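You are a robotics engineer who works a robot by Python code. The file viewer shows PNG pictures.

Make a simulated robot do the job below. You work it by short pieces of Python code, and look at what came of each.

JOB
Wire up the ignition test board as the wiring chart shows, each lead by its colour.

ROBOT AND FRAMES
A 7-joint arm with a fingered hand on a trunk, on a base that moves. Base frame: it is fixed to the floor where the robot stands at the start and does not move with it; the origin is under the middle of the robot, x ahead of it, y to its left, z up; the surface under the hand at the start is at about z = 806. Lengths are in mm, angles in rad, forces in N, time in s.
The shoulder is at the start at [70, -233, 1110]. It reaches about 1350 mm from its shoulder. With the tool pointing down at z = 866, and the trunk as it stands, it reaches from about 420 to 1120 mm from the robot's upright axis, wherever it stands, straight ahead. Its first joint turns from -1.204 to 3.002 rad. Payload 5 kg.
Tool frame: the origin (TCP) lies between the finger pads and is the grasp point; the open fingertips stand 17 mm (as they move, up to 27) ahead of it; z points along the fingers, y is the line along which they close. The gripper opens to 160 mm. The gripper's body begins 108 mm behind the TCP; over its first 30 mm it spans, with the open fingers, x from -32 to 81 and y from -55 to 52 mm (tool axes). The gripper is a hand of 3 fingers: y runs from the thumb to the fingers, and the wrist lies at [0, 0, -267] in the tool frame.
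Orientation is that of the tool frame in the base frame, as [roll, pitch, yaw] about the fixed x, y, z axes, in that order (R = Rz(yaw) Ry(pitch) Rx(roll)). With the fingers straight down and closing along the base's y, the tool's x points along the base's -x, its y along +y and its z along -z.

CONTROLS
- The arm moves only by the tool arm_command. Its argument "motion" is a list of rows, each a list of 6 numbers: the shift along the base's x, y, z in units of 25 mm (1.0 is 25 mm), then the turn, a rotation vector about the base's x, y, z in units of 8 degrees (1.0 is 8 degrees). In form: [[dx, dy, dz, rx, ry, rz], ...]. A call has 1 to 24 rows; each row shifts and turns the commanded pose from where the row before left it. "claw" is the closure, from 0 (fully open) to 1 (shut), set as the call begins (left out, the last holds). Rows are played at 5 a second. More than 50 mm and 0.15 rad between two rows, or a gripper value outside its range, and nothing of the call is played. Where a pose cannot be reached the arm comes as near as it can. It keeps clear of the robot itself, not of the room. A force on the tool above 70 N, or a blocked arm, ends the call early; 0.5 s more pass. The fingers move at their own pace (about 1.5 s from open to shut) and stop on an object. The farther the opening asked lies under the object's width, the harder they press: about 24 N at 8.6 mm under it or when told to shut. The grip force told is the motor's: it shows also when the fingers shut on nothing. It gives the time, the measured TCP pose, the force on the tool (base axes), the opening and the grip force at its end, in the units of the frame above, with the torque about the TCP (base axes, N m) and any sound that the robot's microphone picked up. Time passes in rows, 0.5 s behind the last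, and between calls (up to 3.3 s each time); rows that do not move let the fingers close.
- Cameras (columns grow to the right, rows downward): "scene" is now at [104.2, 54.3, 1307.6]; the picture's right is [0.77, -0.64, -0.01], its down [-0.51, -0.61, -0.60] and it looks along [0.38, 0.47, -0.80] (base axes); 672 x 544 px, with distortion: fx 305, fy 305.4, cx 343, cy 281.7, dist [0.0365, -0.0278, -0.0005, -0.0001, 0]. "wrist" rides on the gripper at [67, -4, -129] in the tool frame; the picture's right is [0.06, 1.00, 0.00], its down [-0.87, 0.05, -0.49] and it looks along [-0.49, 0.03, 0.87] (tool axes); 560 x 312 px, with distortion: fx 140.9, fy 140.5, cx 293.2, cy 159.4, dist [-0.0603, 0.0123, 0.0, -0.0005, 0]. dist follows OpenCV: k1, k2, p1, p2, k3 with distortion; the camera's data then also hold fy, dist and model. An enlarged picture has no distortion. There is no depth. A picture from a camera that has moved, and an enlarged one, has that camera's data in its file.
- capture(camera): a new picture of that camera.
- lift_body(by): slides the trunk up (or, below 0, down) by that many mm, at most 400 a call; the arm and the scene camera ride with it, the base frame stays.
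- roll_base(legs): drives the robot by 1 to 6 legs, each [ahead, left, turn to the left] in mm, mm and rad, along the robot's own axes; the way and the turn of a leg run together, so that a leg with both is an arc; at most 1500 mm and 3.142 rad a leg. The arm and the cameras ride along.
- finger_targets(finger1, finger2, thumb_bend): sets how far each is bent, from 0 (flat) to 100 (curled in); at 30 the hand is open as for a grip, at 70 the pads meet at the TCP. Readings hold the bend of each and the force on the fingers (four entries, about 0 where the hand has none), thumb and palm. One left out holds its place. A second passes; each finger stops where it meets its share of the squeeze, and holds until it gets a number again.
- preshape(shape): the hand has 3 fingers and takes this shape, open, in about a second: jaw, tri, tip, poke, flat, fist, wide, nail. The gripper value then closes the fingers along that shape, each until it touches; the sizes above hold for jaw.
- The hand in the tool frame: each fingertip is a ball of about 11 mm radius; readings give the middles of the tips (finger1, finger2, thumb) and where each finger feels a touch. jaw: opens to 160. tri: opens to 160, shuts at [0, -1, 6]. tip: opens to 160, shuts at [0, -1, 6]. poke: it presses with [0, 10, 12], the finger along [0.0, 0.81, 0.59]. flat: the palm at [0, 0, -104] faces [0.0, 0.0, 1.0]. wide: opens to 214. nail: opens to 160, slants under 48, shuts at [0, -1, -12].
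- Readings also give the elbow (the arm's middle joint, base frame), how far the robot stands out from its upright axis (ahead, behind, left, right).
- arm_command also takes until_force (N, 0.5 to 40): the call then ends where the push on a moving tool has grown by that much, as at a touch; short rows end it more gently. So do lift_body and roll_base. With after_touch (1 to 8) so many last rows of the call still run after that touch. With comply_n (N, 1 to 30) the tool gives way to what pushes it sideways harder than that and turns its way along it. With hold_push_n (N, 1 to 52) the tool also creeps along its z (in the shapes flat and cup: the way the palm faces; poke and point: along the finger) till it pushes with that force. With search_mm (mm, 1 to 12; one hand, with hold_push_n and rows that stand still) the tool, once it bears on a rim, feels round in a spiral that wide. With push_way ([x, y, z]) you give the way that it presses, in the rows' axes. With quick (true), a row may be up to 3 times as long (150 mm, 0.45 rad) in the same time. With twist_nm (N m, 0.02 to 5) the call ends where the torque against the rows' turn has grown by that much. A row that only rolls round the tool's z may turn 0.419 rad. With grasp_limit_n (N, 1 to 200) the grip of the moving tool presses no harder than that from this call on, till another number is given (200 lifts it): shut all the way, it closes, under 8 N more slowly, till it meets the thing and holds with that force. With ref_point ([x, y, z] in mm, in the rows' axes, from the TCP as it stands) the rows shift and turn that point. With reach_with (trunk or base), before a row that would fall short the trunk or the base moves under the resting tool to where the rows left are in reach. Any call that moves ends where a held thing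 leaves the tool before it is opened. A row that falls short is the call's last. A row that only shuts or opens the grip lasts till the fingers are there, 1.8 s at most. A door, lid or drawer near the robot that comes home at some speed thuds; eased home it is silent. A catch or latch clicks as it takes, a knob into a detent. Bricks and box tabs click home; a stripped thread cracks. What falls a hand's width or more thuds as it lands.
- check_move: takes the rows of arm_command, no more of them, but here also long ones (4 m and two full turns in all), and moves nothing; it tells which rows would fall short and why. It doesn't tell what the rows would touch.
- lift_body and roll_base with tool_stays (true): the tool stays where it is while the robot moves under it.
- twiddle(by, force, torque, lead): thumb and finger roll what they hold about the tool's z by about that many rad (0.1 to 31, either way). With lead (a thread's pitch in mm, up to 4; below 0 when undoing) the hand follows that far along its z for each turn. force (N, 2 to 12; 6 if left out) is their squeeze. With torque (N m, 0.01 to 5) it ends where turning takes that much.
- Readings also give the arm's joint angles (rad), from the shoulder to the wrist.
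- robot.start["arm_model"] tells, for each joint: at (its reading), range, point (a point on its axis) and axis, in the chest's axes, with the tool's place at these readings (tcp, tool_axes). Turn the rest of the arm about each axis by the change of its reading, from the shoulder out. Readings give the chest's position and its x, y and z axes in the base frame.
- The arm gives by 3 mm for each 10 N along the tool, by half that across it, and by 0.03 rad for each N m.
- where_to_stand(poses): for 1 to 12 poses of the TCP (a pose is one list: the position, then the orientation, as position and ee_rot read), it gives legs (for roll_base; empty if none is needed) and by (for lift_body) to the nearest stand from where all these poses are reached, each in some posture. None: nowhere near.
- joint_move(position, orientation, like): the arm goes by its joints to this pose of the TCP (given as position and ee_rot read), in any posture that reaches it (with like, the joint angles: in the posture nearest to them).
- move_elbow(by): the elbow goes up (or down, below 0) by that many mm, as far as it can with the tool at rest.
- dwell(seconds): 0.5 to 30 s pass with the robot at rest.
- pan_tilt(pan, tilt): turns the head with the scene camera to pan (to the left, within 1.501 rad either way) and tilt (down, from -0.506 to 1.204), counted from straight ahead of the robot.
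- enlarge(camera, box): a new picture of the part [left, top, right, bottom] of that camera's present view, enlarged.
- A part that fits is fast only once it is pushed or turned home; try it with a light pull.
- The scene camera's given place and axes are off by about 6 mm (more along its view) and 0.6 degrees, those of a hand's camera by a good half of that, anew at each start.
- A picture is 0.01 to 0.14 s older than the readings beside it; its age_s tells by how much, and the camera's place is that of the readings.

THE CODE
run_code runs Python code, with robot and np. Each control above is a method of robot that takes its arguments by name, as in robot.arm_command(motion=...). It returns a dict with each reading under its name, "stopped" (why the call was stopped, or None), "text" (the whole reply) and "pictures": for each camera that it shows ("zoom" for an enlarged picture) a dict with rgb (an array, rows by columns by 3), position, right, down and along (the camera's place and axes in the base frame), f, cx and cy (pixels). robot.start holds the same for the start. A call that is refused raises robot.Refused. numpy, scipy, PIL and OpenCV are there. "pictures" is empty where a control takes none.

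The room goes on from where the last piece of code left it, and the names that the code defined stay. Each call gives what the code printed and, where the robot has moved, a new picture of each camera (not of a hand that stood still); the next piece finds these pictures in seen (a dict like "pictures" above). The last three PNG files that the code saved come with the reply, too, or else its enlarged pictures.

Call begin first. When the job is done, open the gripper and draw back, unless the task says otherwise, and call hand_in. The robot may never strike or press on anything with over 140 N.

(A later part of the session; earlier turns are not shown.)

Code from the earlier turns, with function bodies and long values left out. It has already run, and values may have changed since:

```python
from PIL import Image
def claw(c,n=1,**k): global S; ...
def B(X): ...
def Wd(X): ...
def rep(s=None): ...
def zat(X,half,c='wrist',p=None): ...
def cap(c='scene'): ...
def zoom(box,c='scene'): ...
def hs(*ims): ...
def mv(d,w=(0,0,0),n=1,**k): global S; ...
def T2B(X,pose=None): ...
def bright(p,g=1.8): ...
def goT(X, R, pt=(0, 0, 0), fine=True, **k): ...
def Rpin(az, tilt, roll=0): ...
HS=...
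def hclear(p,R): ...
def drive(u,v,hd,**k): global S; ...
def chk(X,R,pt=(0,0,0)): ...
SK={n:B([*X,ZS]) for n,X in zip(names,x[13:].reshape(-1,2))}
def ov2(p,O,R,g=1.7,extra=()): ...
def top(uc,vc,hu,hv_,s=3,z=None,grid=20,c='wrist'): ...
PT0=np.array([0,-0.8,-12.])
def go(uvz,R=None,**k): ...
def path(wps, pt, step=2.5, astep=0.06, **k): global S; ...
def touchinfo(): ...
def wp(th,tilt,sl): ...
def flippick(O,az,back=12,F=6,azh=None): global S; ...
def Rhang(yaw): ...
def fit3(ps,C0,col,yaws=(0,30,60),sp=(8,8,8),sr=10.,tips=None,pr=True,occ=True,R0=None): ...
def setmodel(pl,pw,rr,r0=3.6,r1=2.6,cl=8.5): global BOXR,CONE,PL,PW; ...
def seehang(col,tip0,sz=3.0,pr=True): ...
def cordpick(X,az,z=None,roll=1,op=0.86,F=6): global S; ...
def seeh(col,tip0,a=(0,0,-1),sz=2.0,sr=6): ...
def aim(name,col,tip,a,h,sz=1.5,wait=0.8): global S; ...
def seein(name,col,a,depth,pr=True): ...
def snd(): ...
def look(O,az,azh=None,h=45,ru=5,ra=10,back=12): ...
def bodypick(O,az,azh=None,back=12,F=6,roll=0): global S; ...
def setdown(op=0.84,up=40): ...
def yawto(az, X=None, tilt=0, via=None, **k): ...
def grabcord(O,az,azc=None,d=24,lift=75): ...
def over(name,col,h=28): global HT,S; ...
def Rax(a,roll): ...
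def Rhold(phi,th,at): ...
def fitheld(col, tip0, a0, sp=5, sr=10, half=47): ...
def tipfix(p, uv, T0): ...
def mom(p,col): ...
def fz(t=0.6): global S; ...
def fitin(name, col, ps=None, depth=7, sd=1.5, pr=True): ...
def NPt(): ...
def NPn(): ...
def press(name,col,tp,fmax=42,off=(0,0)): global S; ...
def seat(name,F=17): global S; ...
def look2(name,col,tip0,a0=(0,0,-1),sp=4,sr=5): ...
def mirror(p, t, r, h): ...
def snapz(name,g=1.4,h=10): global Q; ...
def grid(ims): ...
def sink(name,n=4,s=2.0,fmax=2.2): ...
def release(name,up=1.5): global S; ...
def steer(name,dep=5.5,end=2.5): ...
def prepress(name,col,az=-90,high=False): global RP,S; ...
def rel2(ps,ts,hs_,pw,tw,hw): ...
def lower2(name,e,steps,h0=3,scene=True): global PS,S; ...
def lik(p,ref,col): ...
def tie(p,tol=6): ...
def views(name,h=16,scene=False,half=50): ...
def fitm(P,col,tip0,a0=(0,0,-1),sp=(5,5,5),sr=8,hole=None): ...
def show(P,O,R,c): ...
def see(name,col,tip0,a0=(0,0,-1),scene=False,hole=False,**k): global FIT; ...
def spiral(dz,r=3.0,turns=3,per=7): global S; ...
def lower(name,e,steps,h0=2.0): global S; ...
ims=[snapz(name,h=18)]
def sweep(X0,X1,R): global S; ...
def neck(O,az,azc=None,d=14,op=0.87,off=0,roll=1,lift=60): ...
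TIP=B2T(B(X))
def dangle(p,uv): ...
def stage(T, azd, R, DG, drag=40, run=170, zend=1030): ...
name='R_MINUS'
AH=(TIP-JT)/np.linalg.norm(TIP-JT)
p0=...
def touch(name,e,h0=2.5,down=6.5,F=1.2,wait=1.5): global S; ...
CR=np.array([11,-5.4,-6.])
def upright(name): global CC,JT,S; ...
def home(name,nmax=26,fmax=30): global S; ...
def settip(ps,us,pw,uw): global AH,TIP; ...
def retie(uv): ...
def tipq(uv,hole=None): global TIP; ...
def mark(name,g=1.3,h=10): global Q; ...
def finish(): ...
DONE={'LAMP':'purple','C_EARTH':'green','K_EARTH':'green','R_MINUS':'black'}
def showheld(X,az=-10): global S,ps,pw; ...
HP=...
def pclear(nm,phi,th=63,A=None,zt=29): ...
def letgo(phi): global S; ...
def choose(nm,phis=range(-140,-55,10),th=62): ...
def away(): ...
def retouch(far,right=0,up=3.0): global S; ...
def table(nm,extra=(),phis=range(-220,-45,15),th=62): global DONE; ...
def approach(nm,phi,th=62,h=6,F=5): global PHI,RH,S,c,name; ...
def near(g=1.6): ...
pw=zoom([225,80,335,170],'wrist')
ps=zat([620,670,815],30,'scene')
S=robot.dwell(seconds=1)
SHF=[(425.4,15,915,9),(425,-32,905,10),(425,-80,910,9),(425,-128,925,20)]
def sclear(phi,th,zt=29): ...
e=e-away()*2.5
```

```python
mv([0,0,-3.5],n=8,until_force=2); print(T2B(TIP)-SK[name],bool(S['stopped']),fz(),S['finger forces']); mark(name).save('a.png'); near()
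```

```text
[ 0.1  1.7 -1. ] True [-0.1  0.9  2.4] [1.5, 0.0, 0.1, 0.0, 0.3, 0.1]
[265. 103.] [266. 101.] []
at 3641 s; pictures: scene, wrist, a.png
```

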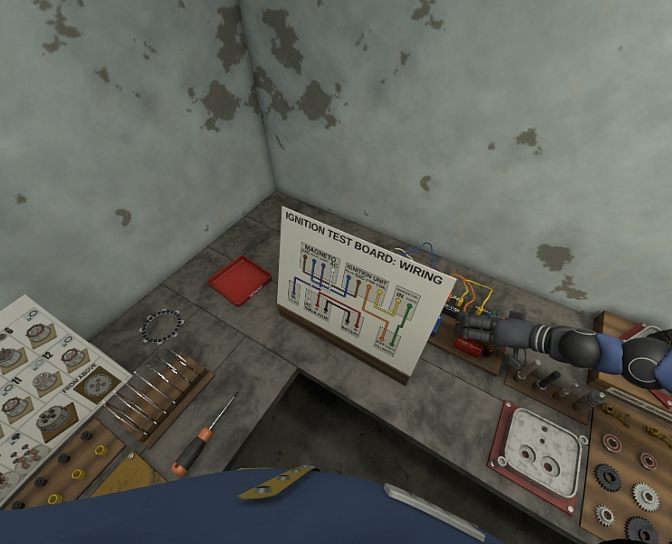

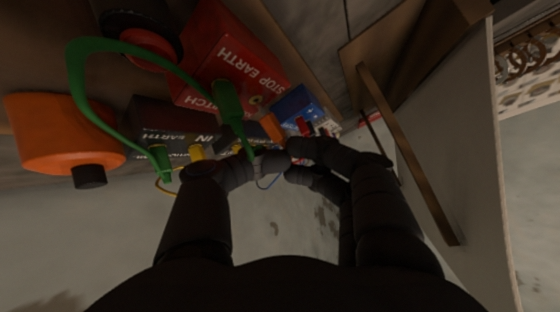

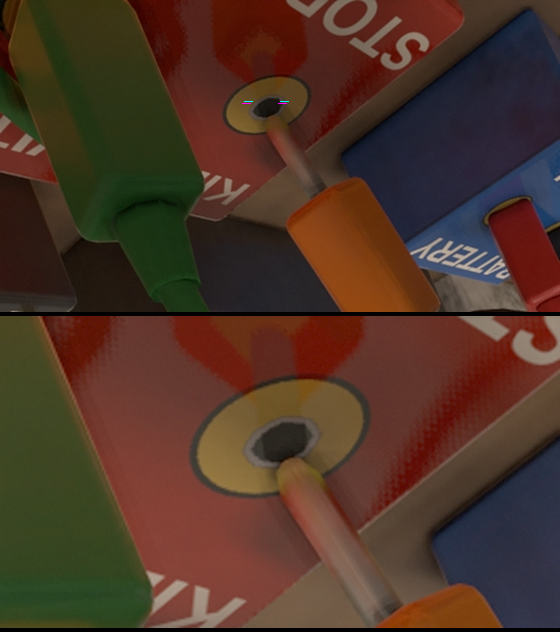

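```python
retouch(-1.8,-0.2,up=3.5); near()
```

```text
[264. 104.] [275. 119.] []
tip [-0.6  1.2 -4.7] True [0.1 0.3 0.1]
[266. 102.] [260.  78.] []
at 3648 s; pictures: scene, wrist, a.png
```

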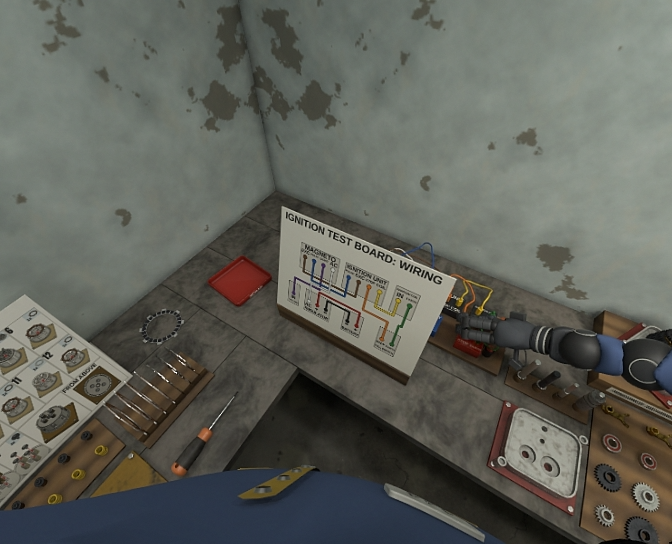

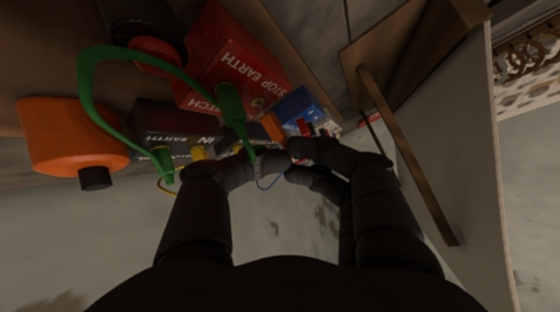

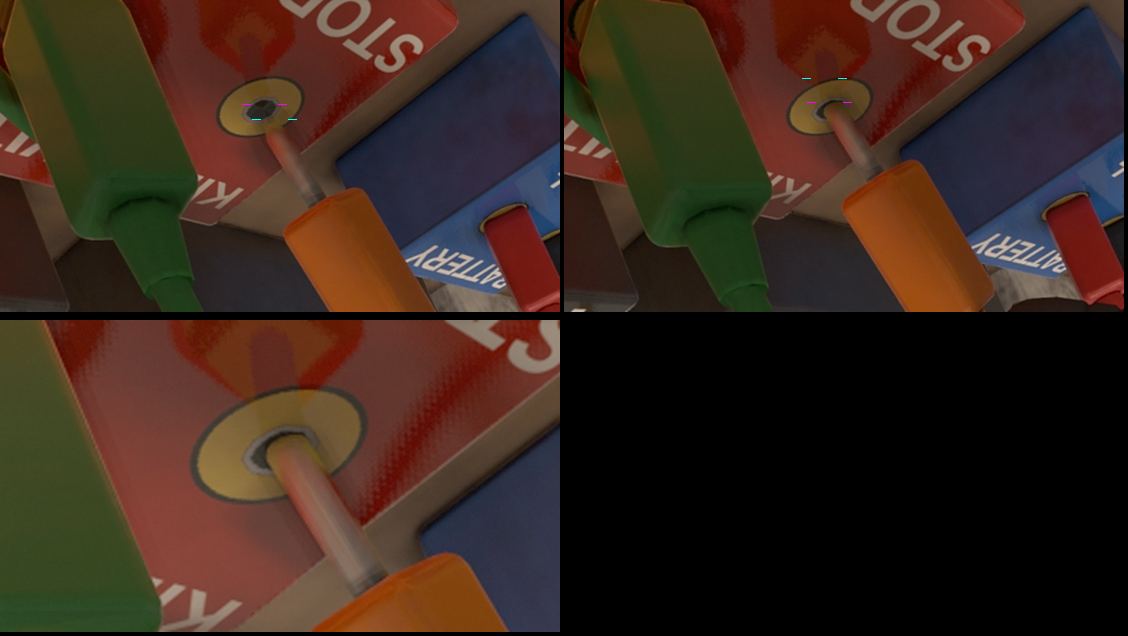

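```python
I=finish()
```

```text
JT [10.4 -5.  -6.1] r0 [ 2.6 20.9 39.9] [ 2.2 16.1 42.3]F1.3 [ 1.7 13.8 42.7]F4.9 [ 2.   7.5 43.2]F3.7 [-1.9  4.4 43.1]F1.4 [ 2.1 -0.5 44.2]F1.4
K_STOP SNAP 42/4 41/2 39/5 38/7 37/9 37/9 34/9 33/9 seat 11 [ 0.1  0.4 32. ] [ 0.4  0.  11.3]
up [ 0.6  0.7 -0.2] None
t 3677.3 uvz [442.2 168.7 979.7] F [ 0.6  0.7 -0.2] w 87.3 g 0.0 stop None q [1.883, 0.829, -2.117, 2.222, -1.204, -0.024, 0.885] elb [ 442.6 -220.7 1499.5] {'chart': (63, 'hand')}
at 3677 s; pictures: scene, wrist, a.png
```

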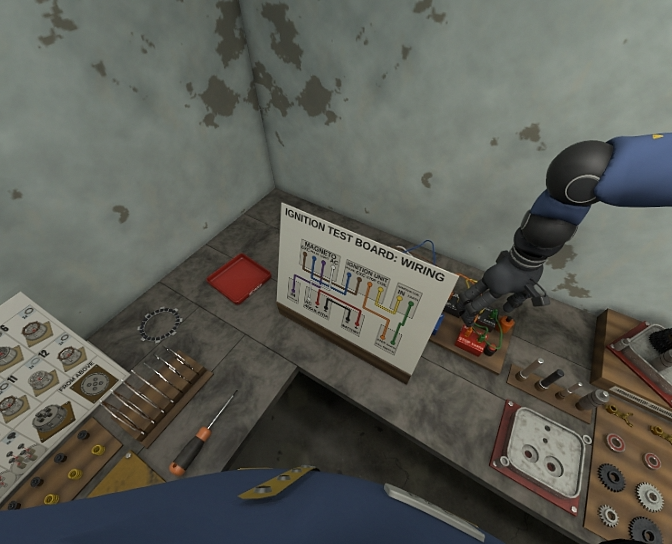

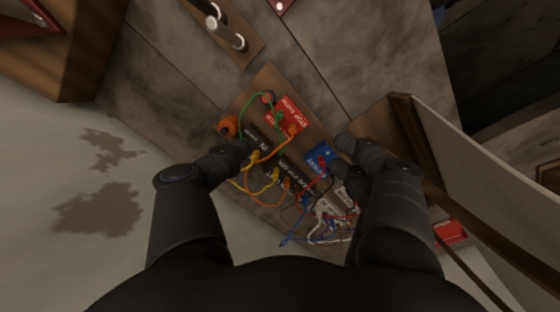

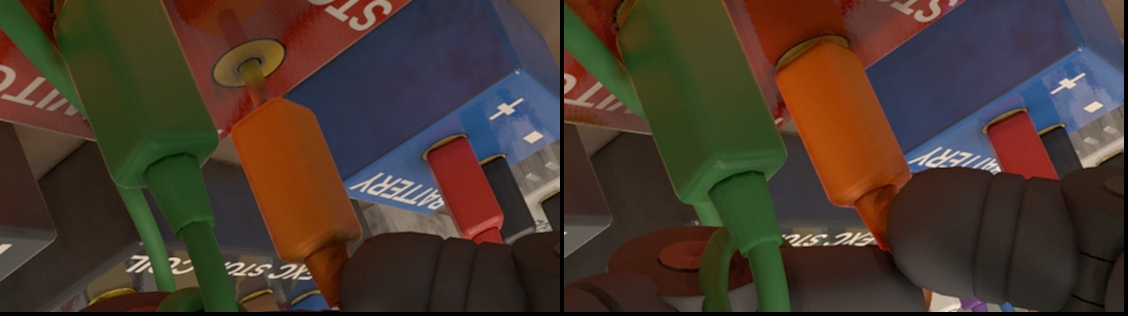

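```python
mv([30,0,90],n=5,until_force=3); claw(0.0,4)
yawto(-180,[560,320,1090]); rep()
I,p=top(495,320,110,270,s=2.6,z=850,grid=1000); I.save('a.png')
bright(zoom([272,200,462,354],'scene'),1.2).resize((1008,816)).save('b.png')
```

```text
t 3685.9 uvz [ 560.   317.9 1077.8] F [-1.1 -1.2 -0.2] w 158.5 g 0.1 stop None q [1.937, 0.565, -2.025, 1.855, -1.244, 0.218, 1.602] elb [ 475.6  -84.4 1563.9] {}
at 3686 s; pictures: scene, wrist, a.png, b.png
```

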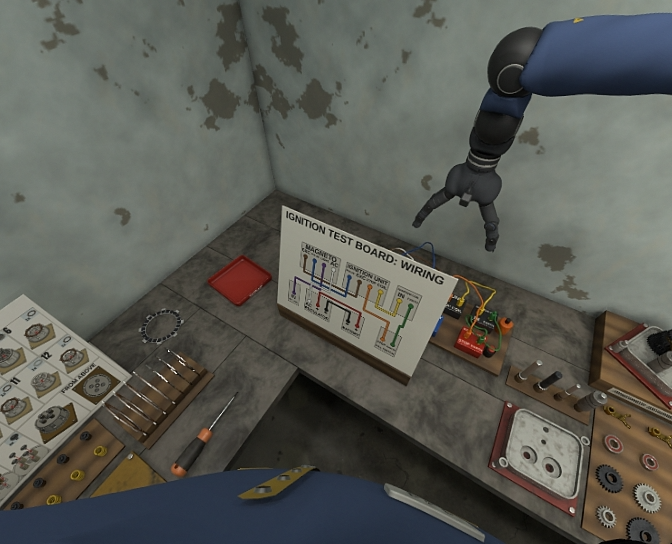

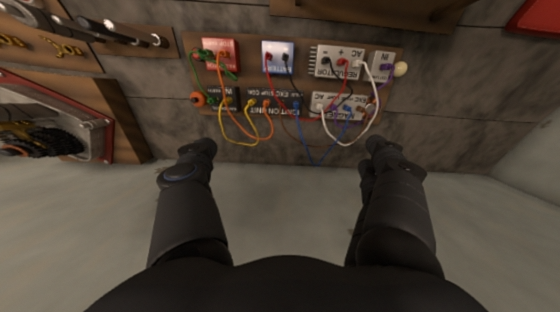

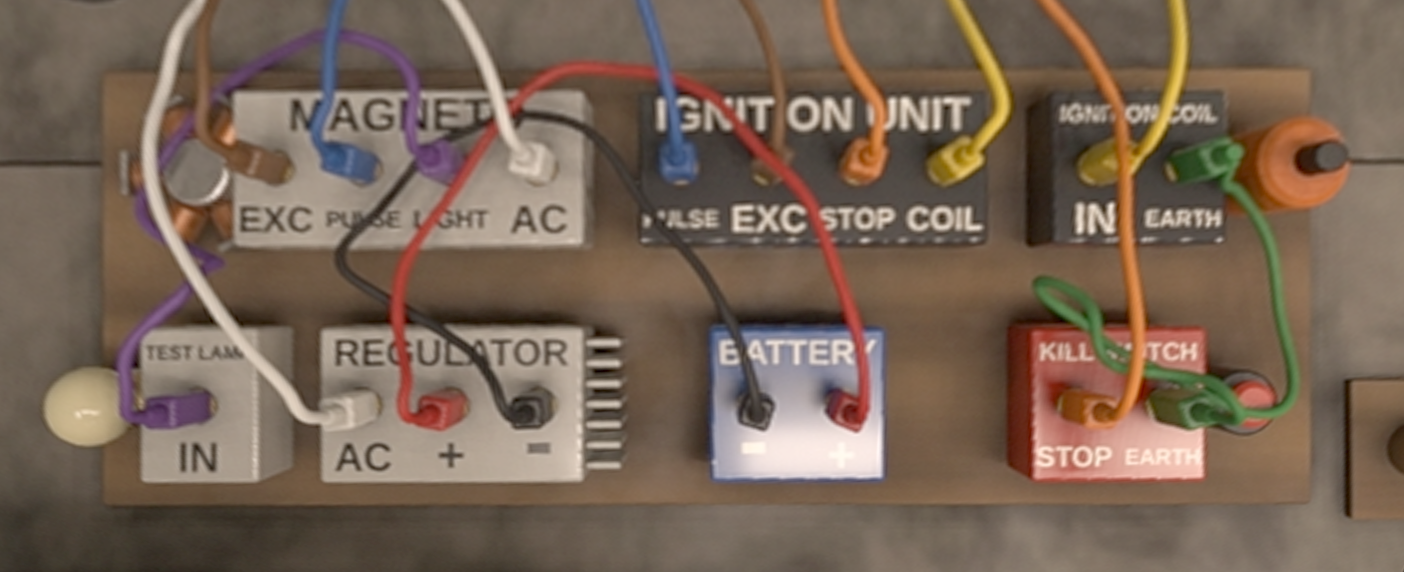

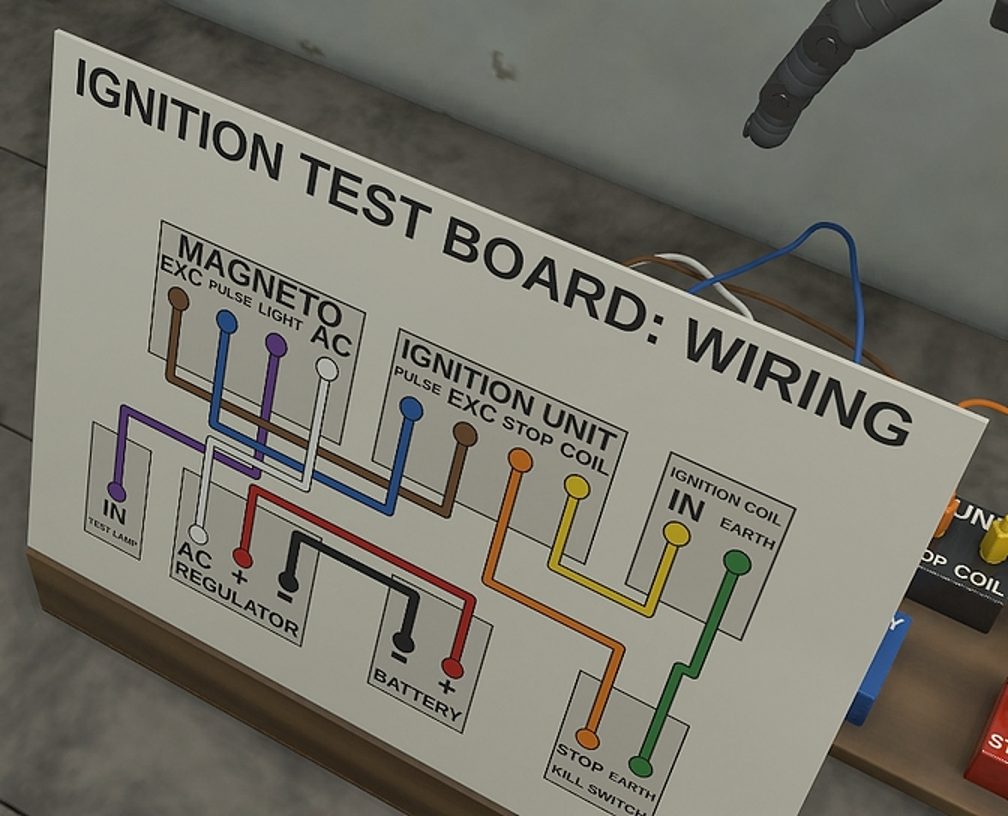

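```python
claw(0.87,4)
yawto(-120,[520,80,1080]); goT([340,130,990],Rpin(-150,20),PT0,step=14); goT([345,135,900],Rpin(-150,35),PT0,step=10,until_force=4); rep()
p0=cap('wrist'); print(B(p0['position']))
ims=[bright(zat(np.array(X,float),h,'wrist',p0),1.5) for X,h in (([449,160,860],47),([541,170,860],47),([449,283,860],40),([541,278,860],40),([449,430,860],28),([541,430,860],28))]
grid(ims)
```

```text
t 3697.8 uvz [383.  121.8 997.5] F [-0.2  1.1  0. ] w 21.5 g 0.1 stop None q [2.176, 0.876, -2.553, 2.519, -0.862, -0.401, 1.086] elb [ 394.7 -271.2 1592.3] {'chart': (68, 'hand'), 'shafts': (117, 'hand')}
Traceback (most recent call last):
  File "code364", line 2, in <module>
    yawto(-120,[520,80,1080]); goT([340,130,990],Rpin(-150,20),PT0,step=14); goT([345,135,900],Rpin(-150,35),PT0,step=10,until_force=4); rep()
                               ~~~^^^^^^^^^^^^^^^^^^^^^^^^^^^^^^^^^^^^^^^^^
  File "code22", line 7, in goT
    go(tgt,R,**k)
    ~~^^^^^^^^^^^
  File "code66", line 9, in go
    if e>7 or a>0.05: rep(); raise Exception(f'fell short {e:.0f} mm {a:.2f} rad')
                             ^^^^^^^^^^^^^^^^^^^^^^^^^^^^^^^^^^^^^^^^^^^^^^^^^^^^^
Exception: fell short 45 mm 0.13 rad
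at 3698 s; pictures: scene, wrist
```

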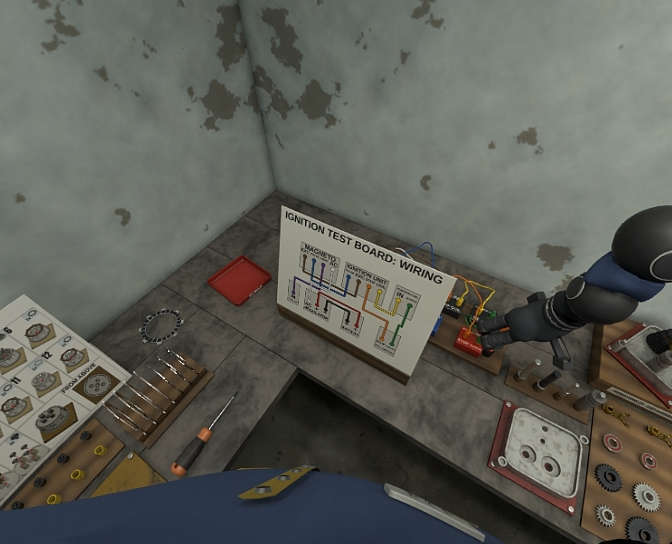

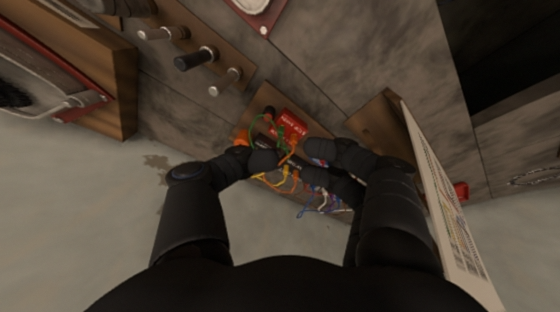

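```python
drive(-360,211,20,tool_stays=True); R=Rpin(-140,50); X=[350,140,915]
print(chk(X,R,PT0)[:100],hclear(Wd(X)-R@PT0,R))
goT(X,R,PT0,step=10,astep=0.08,until_force=4); rep()
p0=cap('wrist'); print(B(p0['position']))
ims=[bright(zat(np.array(X,float),h,'wrist',p0),1.5) for X,h in (([449,160,860],40),([541,165,860],40),([449,283,860],30),([541,278,860],34),([449,440,860],24),([541,430,860],24))]
grid(ims)
```

```text
(array([-361.9,  210.3]), np.float64(19.556416829542112)) None
every row is in reach
fingertips at the last pose, as now bent (base frame): [[295.0, 207.0, 904.0], (46, 'shafts', 9)
t 3706.9 uvz [356.6 148.  908.3] F [-0.1 -0.3 -0.2] w 21.5 g 0.0 stop None q [1.524, 1.276, -2.288, 2.292, 0.087, -0.681, -0.115] elb [ 138.6 -416.  1356.2] {'chart': (61, 'hand'), 'top': (107, 'hand'), 'shafts': (52, 'hand')}
[247.3  54.4 940.5]
at 3707 s; pictures: scene, wrist, a.png
```

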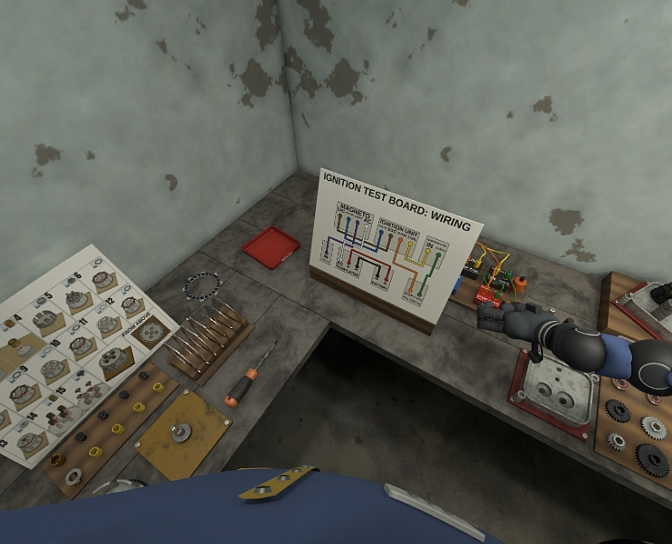

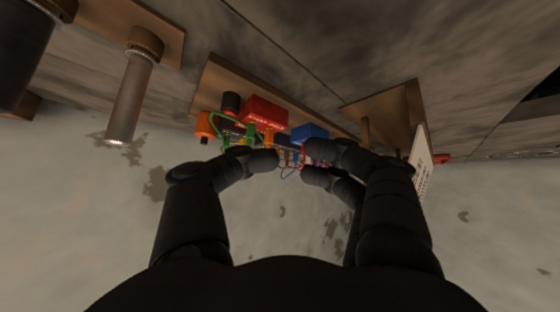

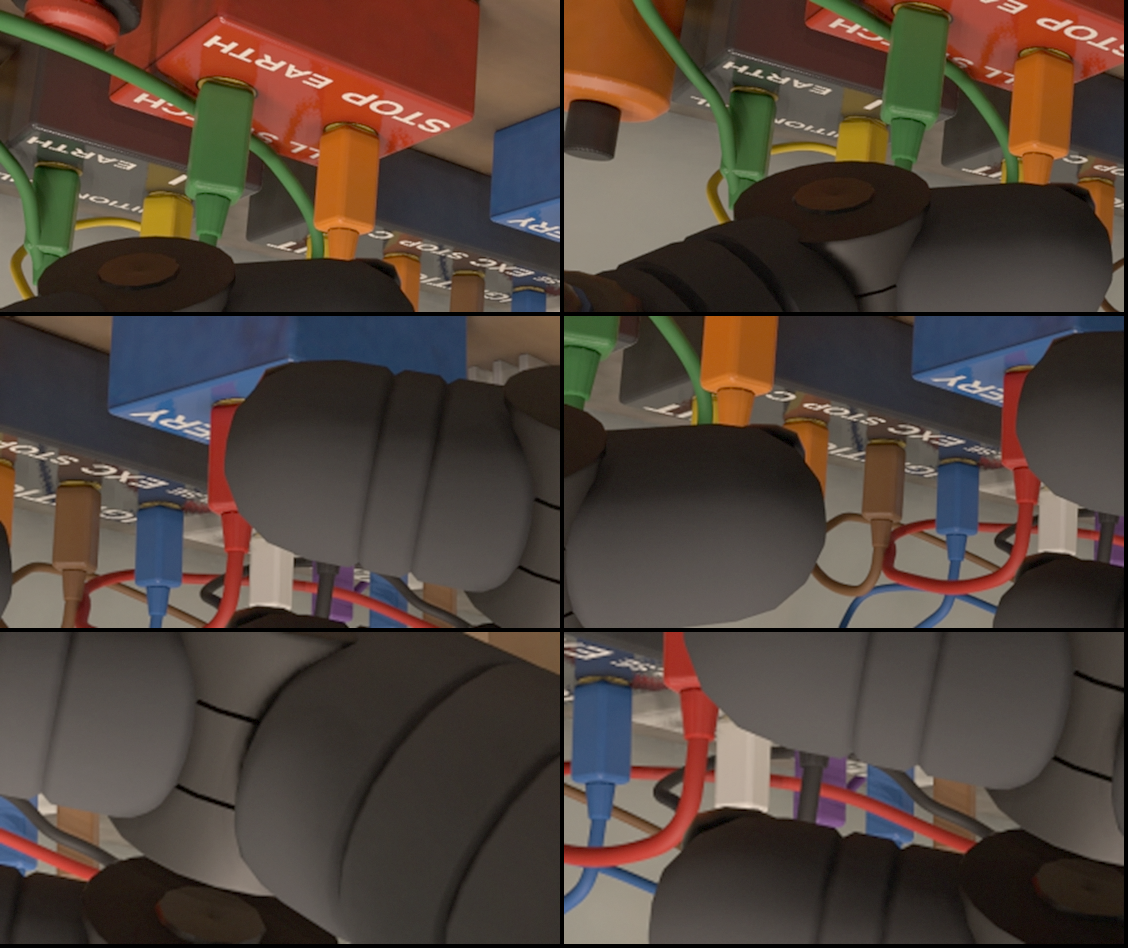

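```python
claw(0.55,5); p0=cap('wrist'); rep()
ims=[bright(zat(np.array(X,float),h,'wrist',p0),1.5) for X,h in (([541,200,860],30),([449,283,860],24),([449,430,860],16),([541,420,860],20))]
grid(ims)
```

```text
t 3708.8 uvz [357.  148.4 908.1] F [ 0.2 -0.3  1. ] w 71.9 g 0.0 stop None q [1.524, 1.274, -2.286, 2.29, 0.087, -0.681, -0.113] elb [ 139.1 -417.3 1356.1] {'chart': (61, 'hand'), 'top': (108, 'hand'), 'shafts': (52, 'hand')}
at 3709 s; pictures: scene, wrist, a.png
```

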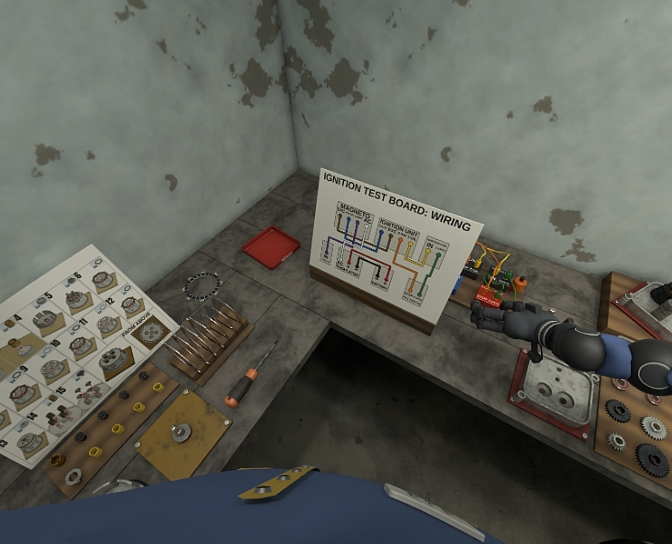

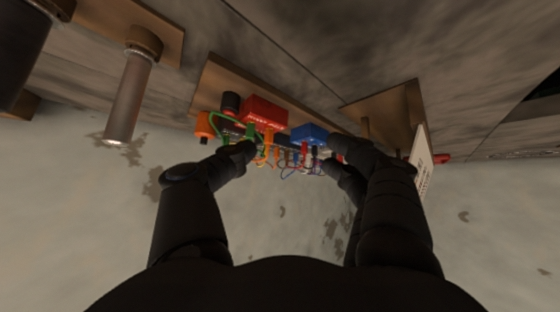

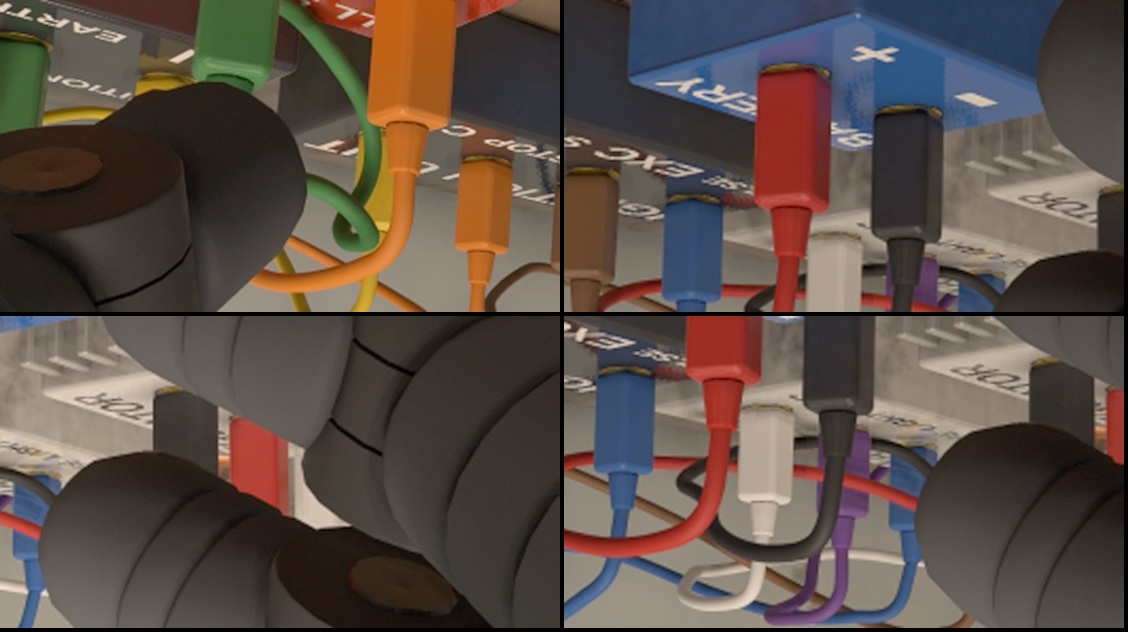

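```python
R=Rpin(-130,66); X=[345,165,925]
print(chk(X,R,PT0)[:100],hclear(Wd(X)-R@PT0,R))
claw(0.87,4); goT(X,R,PT0,step=8,astep=0.06,until_force=4); rep()
p0=cap('wrist'); print(B(p0['position']))
ims=[bright(zat(np.array(X,float),h,'wrist',p0),1.5) for X,h in (([449,420,860],18),([449,500,860],16),([541,450,860],20),([541,250,860],30))]
grid(ims)
```

```text
every row is in reach
fingertips at the last pose, as now bent (base frame): [[275.0, 255.0, 903.0], (55, 'chart', 8)
t 3713.3 uvz [351.5 174.3 922.9] F [-0.1  0.3  0.1] w 21.2 g 0.0 stop None q [1.281, 1.302, -2.183, 2.234, 0.466, -0.384, -0.476] elb [ 117.8 -431.8 1315.8] {'chart': (54, 'hand'), 'top': (87, 'hand'), 'shafts': (70, 'hand')}
[258.7  60.3 913.6]
at 3713 s; pictures: scene, wrist, a.png
```

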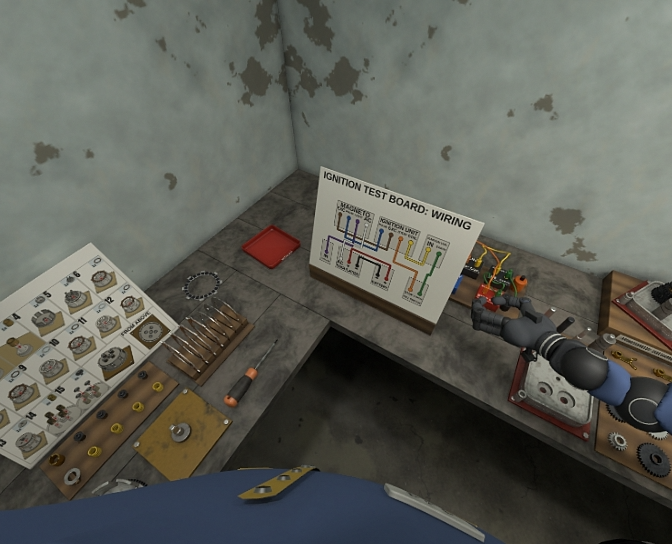

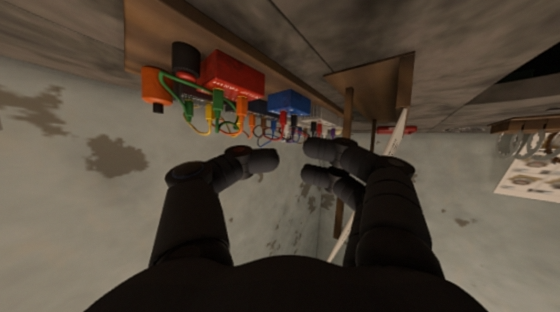

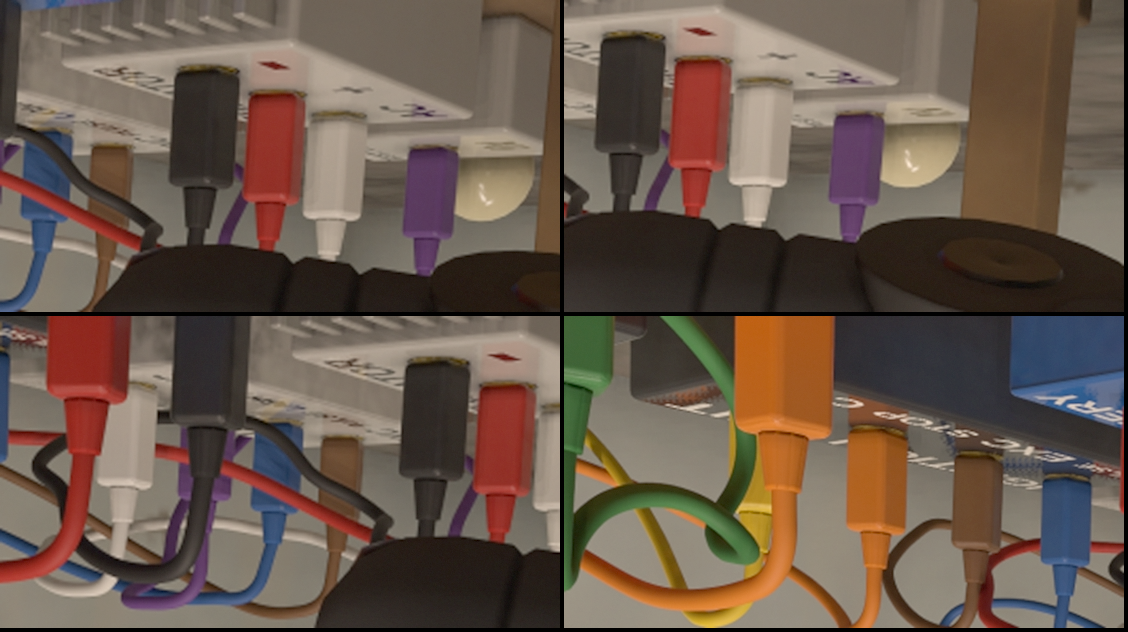

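```python
goT([320,120,1020],Rpin(-130,35),PT0,step=12,astep=0.08,fine=False)
goT([230,20,1150],Rpin(-130,0),PT0,step=14,astep=0.08,fine=False)
S=robot.preshape(shape='jaw'); claw(0.0,4,grasp_limit_n=200); S=robot.dwell(seconds=5); rep()
hs(bright(zoom([420,215,560,328],'scene'),1.3),Image.fromarray(np.asarray(robot.start['pictures']['scene']['rgb']).astype(np.uint8))).save('a.png'); print(len(DONE),DONE)
```

```text
t 3726.9 uvz [ 230.3   20.9 1138. ] F [-0.   1.   0.1] w 160.1 g 0.2 stop None q [2.309, 1.168, -2.166, 2.433, -1.435, 0.25, 0.665] elb [ 140.7 -390.2 1550.2] {}
18 {'LAMP': 'purple', 'C_EARTH': 'green', 'K_EARTH': 'green', 'R_MINUS': 'black', 'B_MINUS': 'black', 'M_LIGHT': 'purple', 'M_EXC': 'brown', 'I_EXC': 'brown', 'I_COIL': 'yellow', 'C_IN': 'yellow', 'R_PLUS': 'red', 'B_PLUS': 'red', 'R_AC': 'white', 'M_AC': 'white', 'I_STOP': 'orange', 'M_PULSE': 'blue', 'I_PULSE': 'blue', 'K_STOP': 'orange'}
at 3727 s; pictures: scene, wrist, a.png
```

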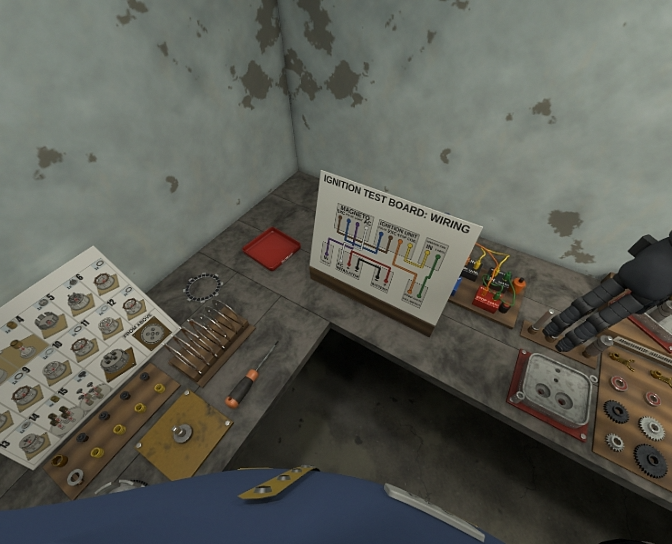

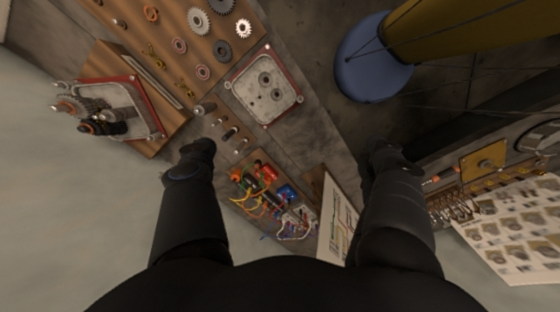

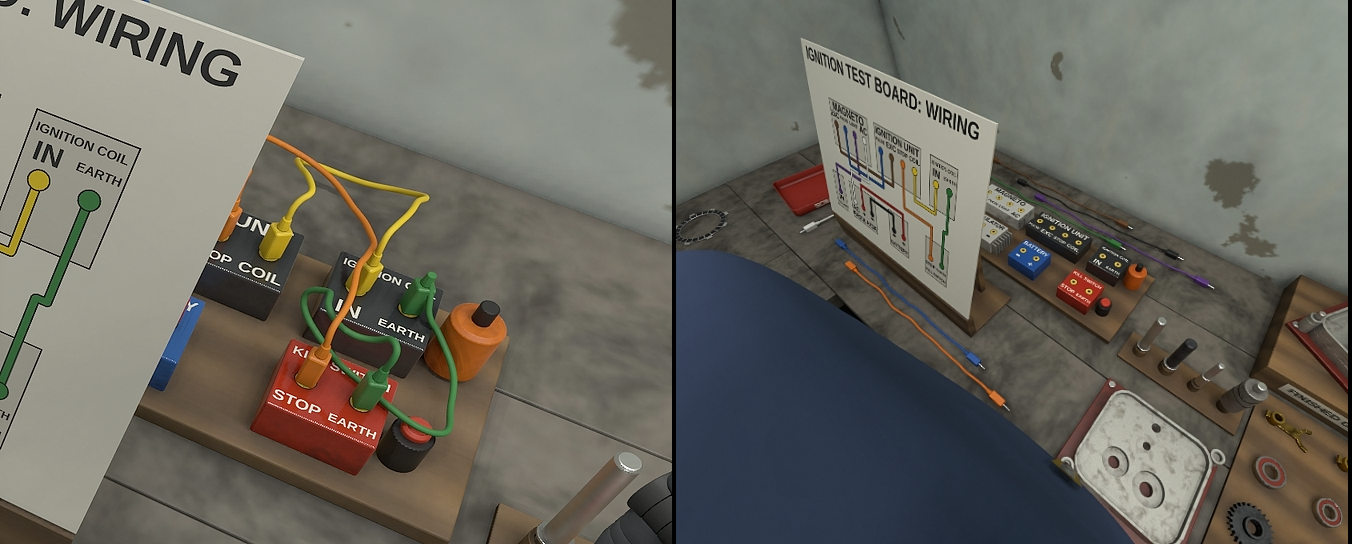

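Request:
hand_in()

```text
Handed in.
```

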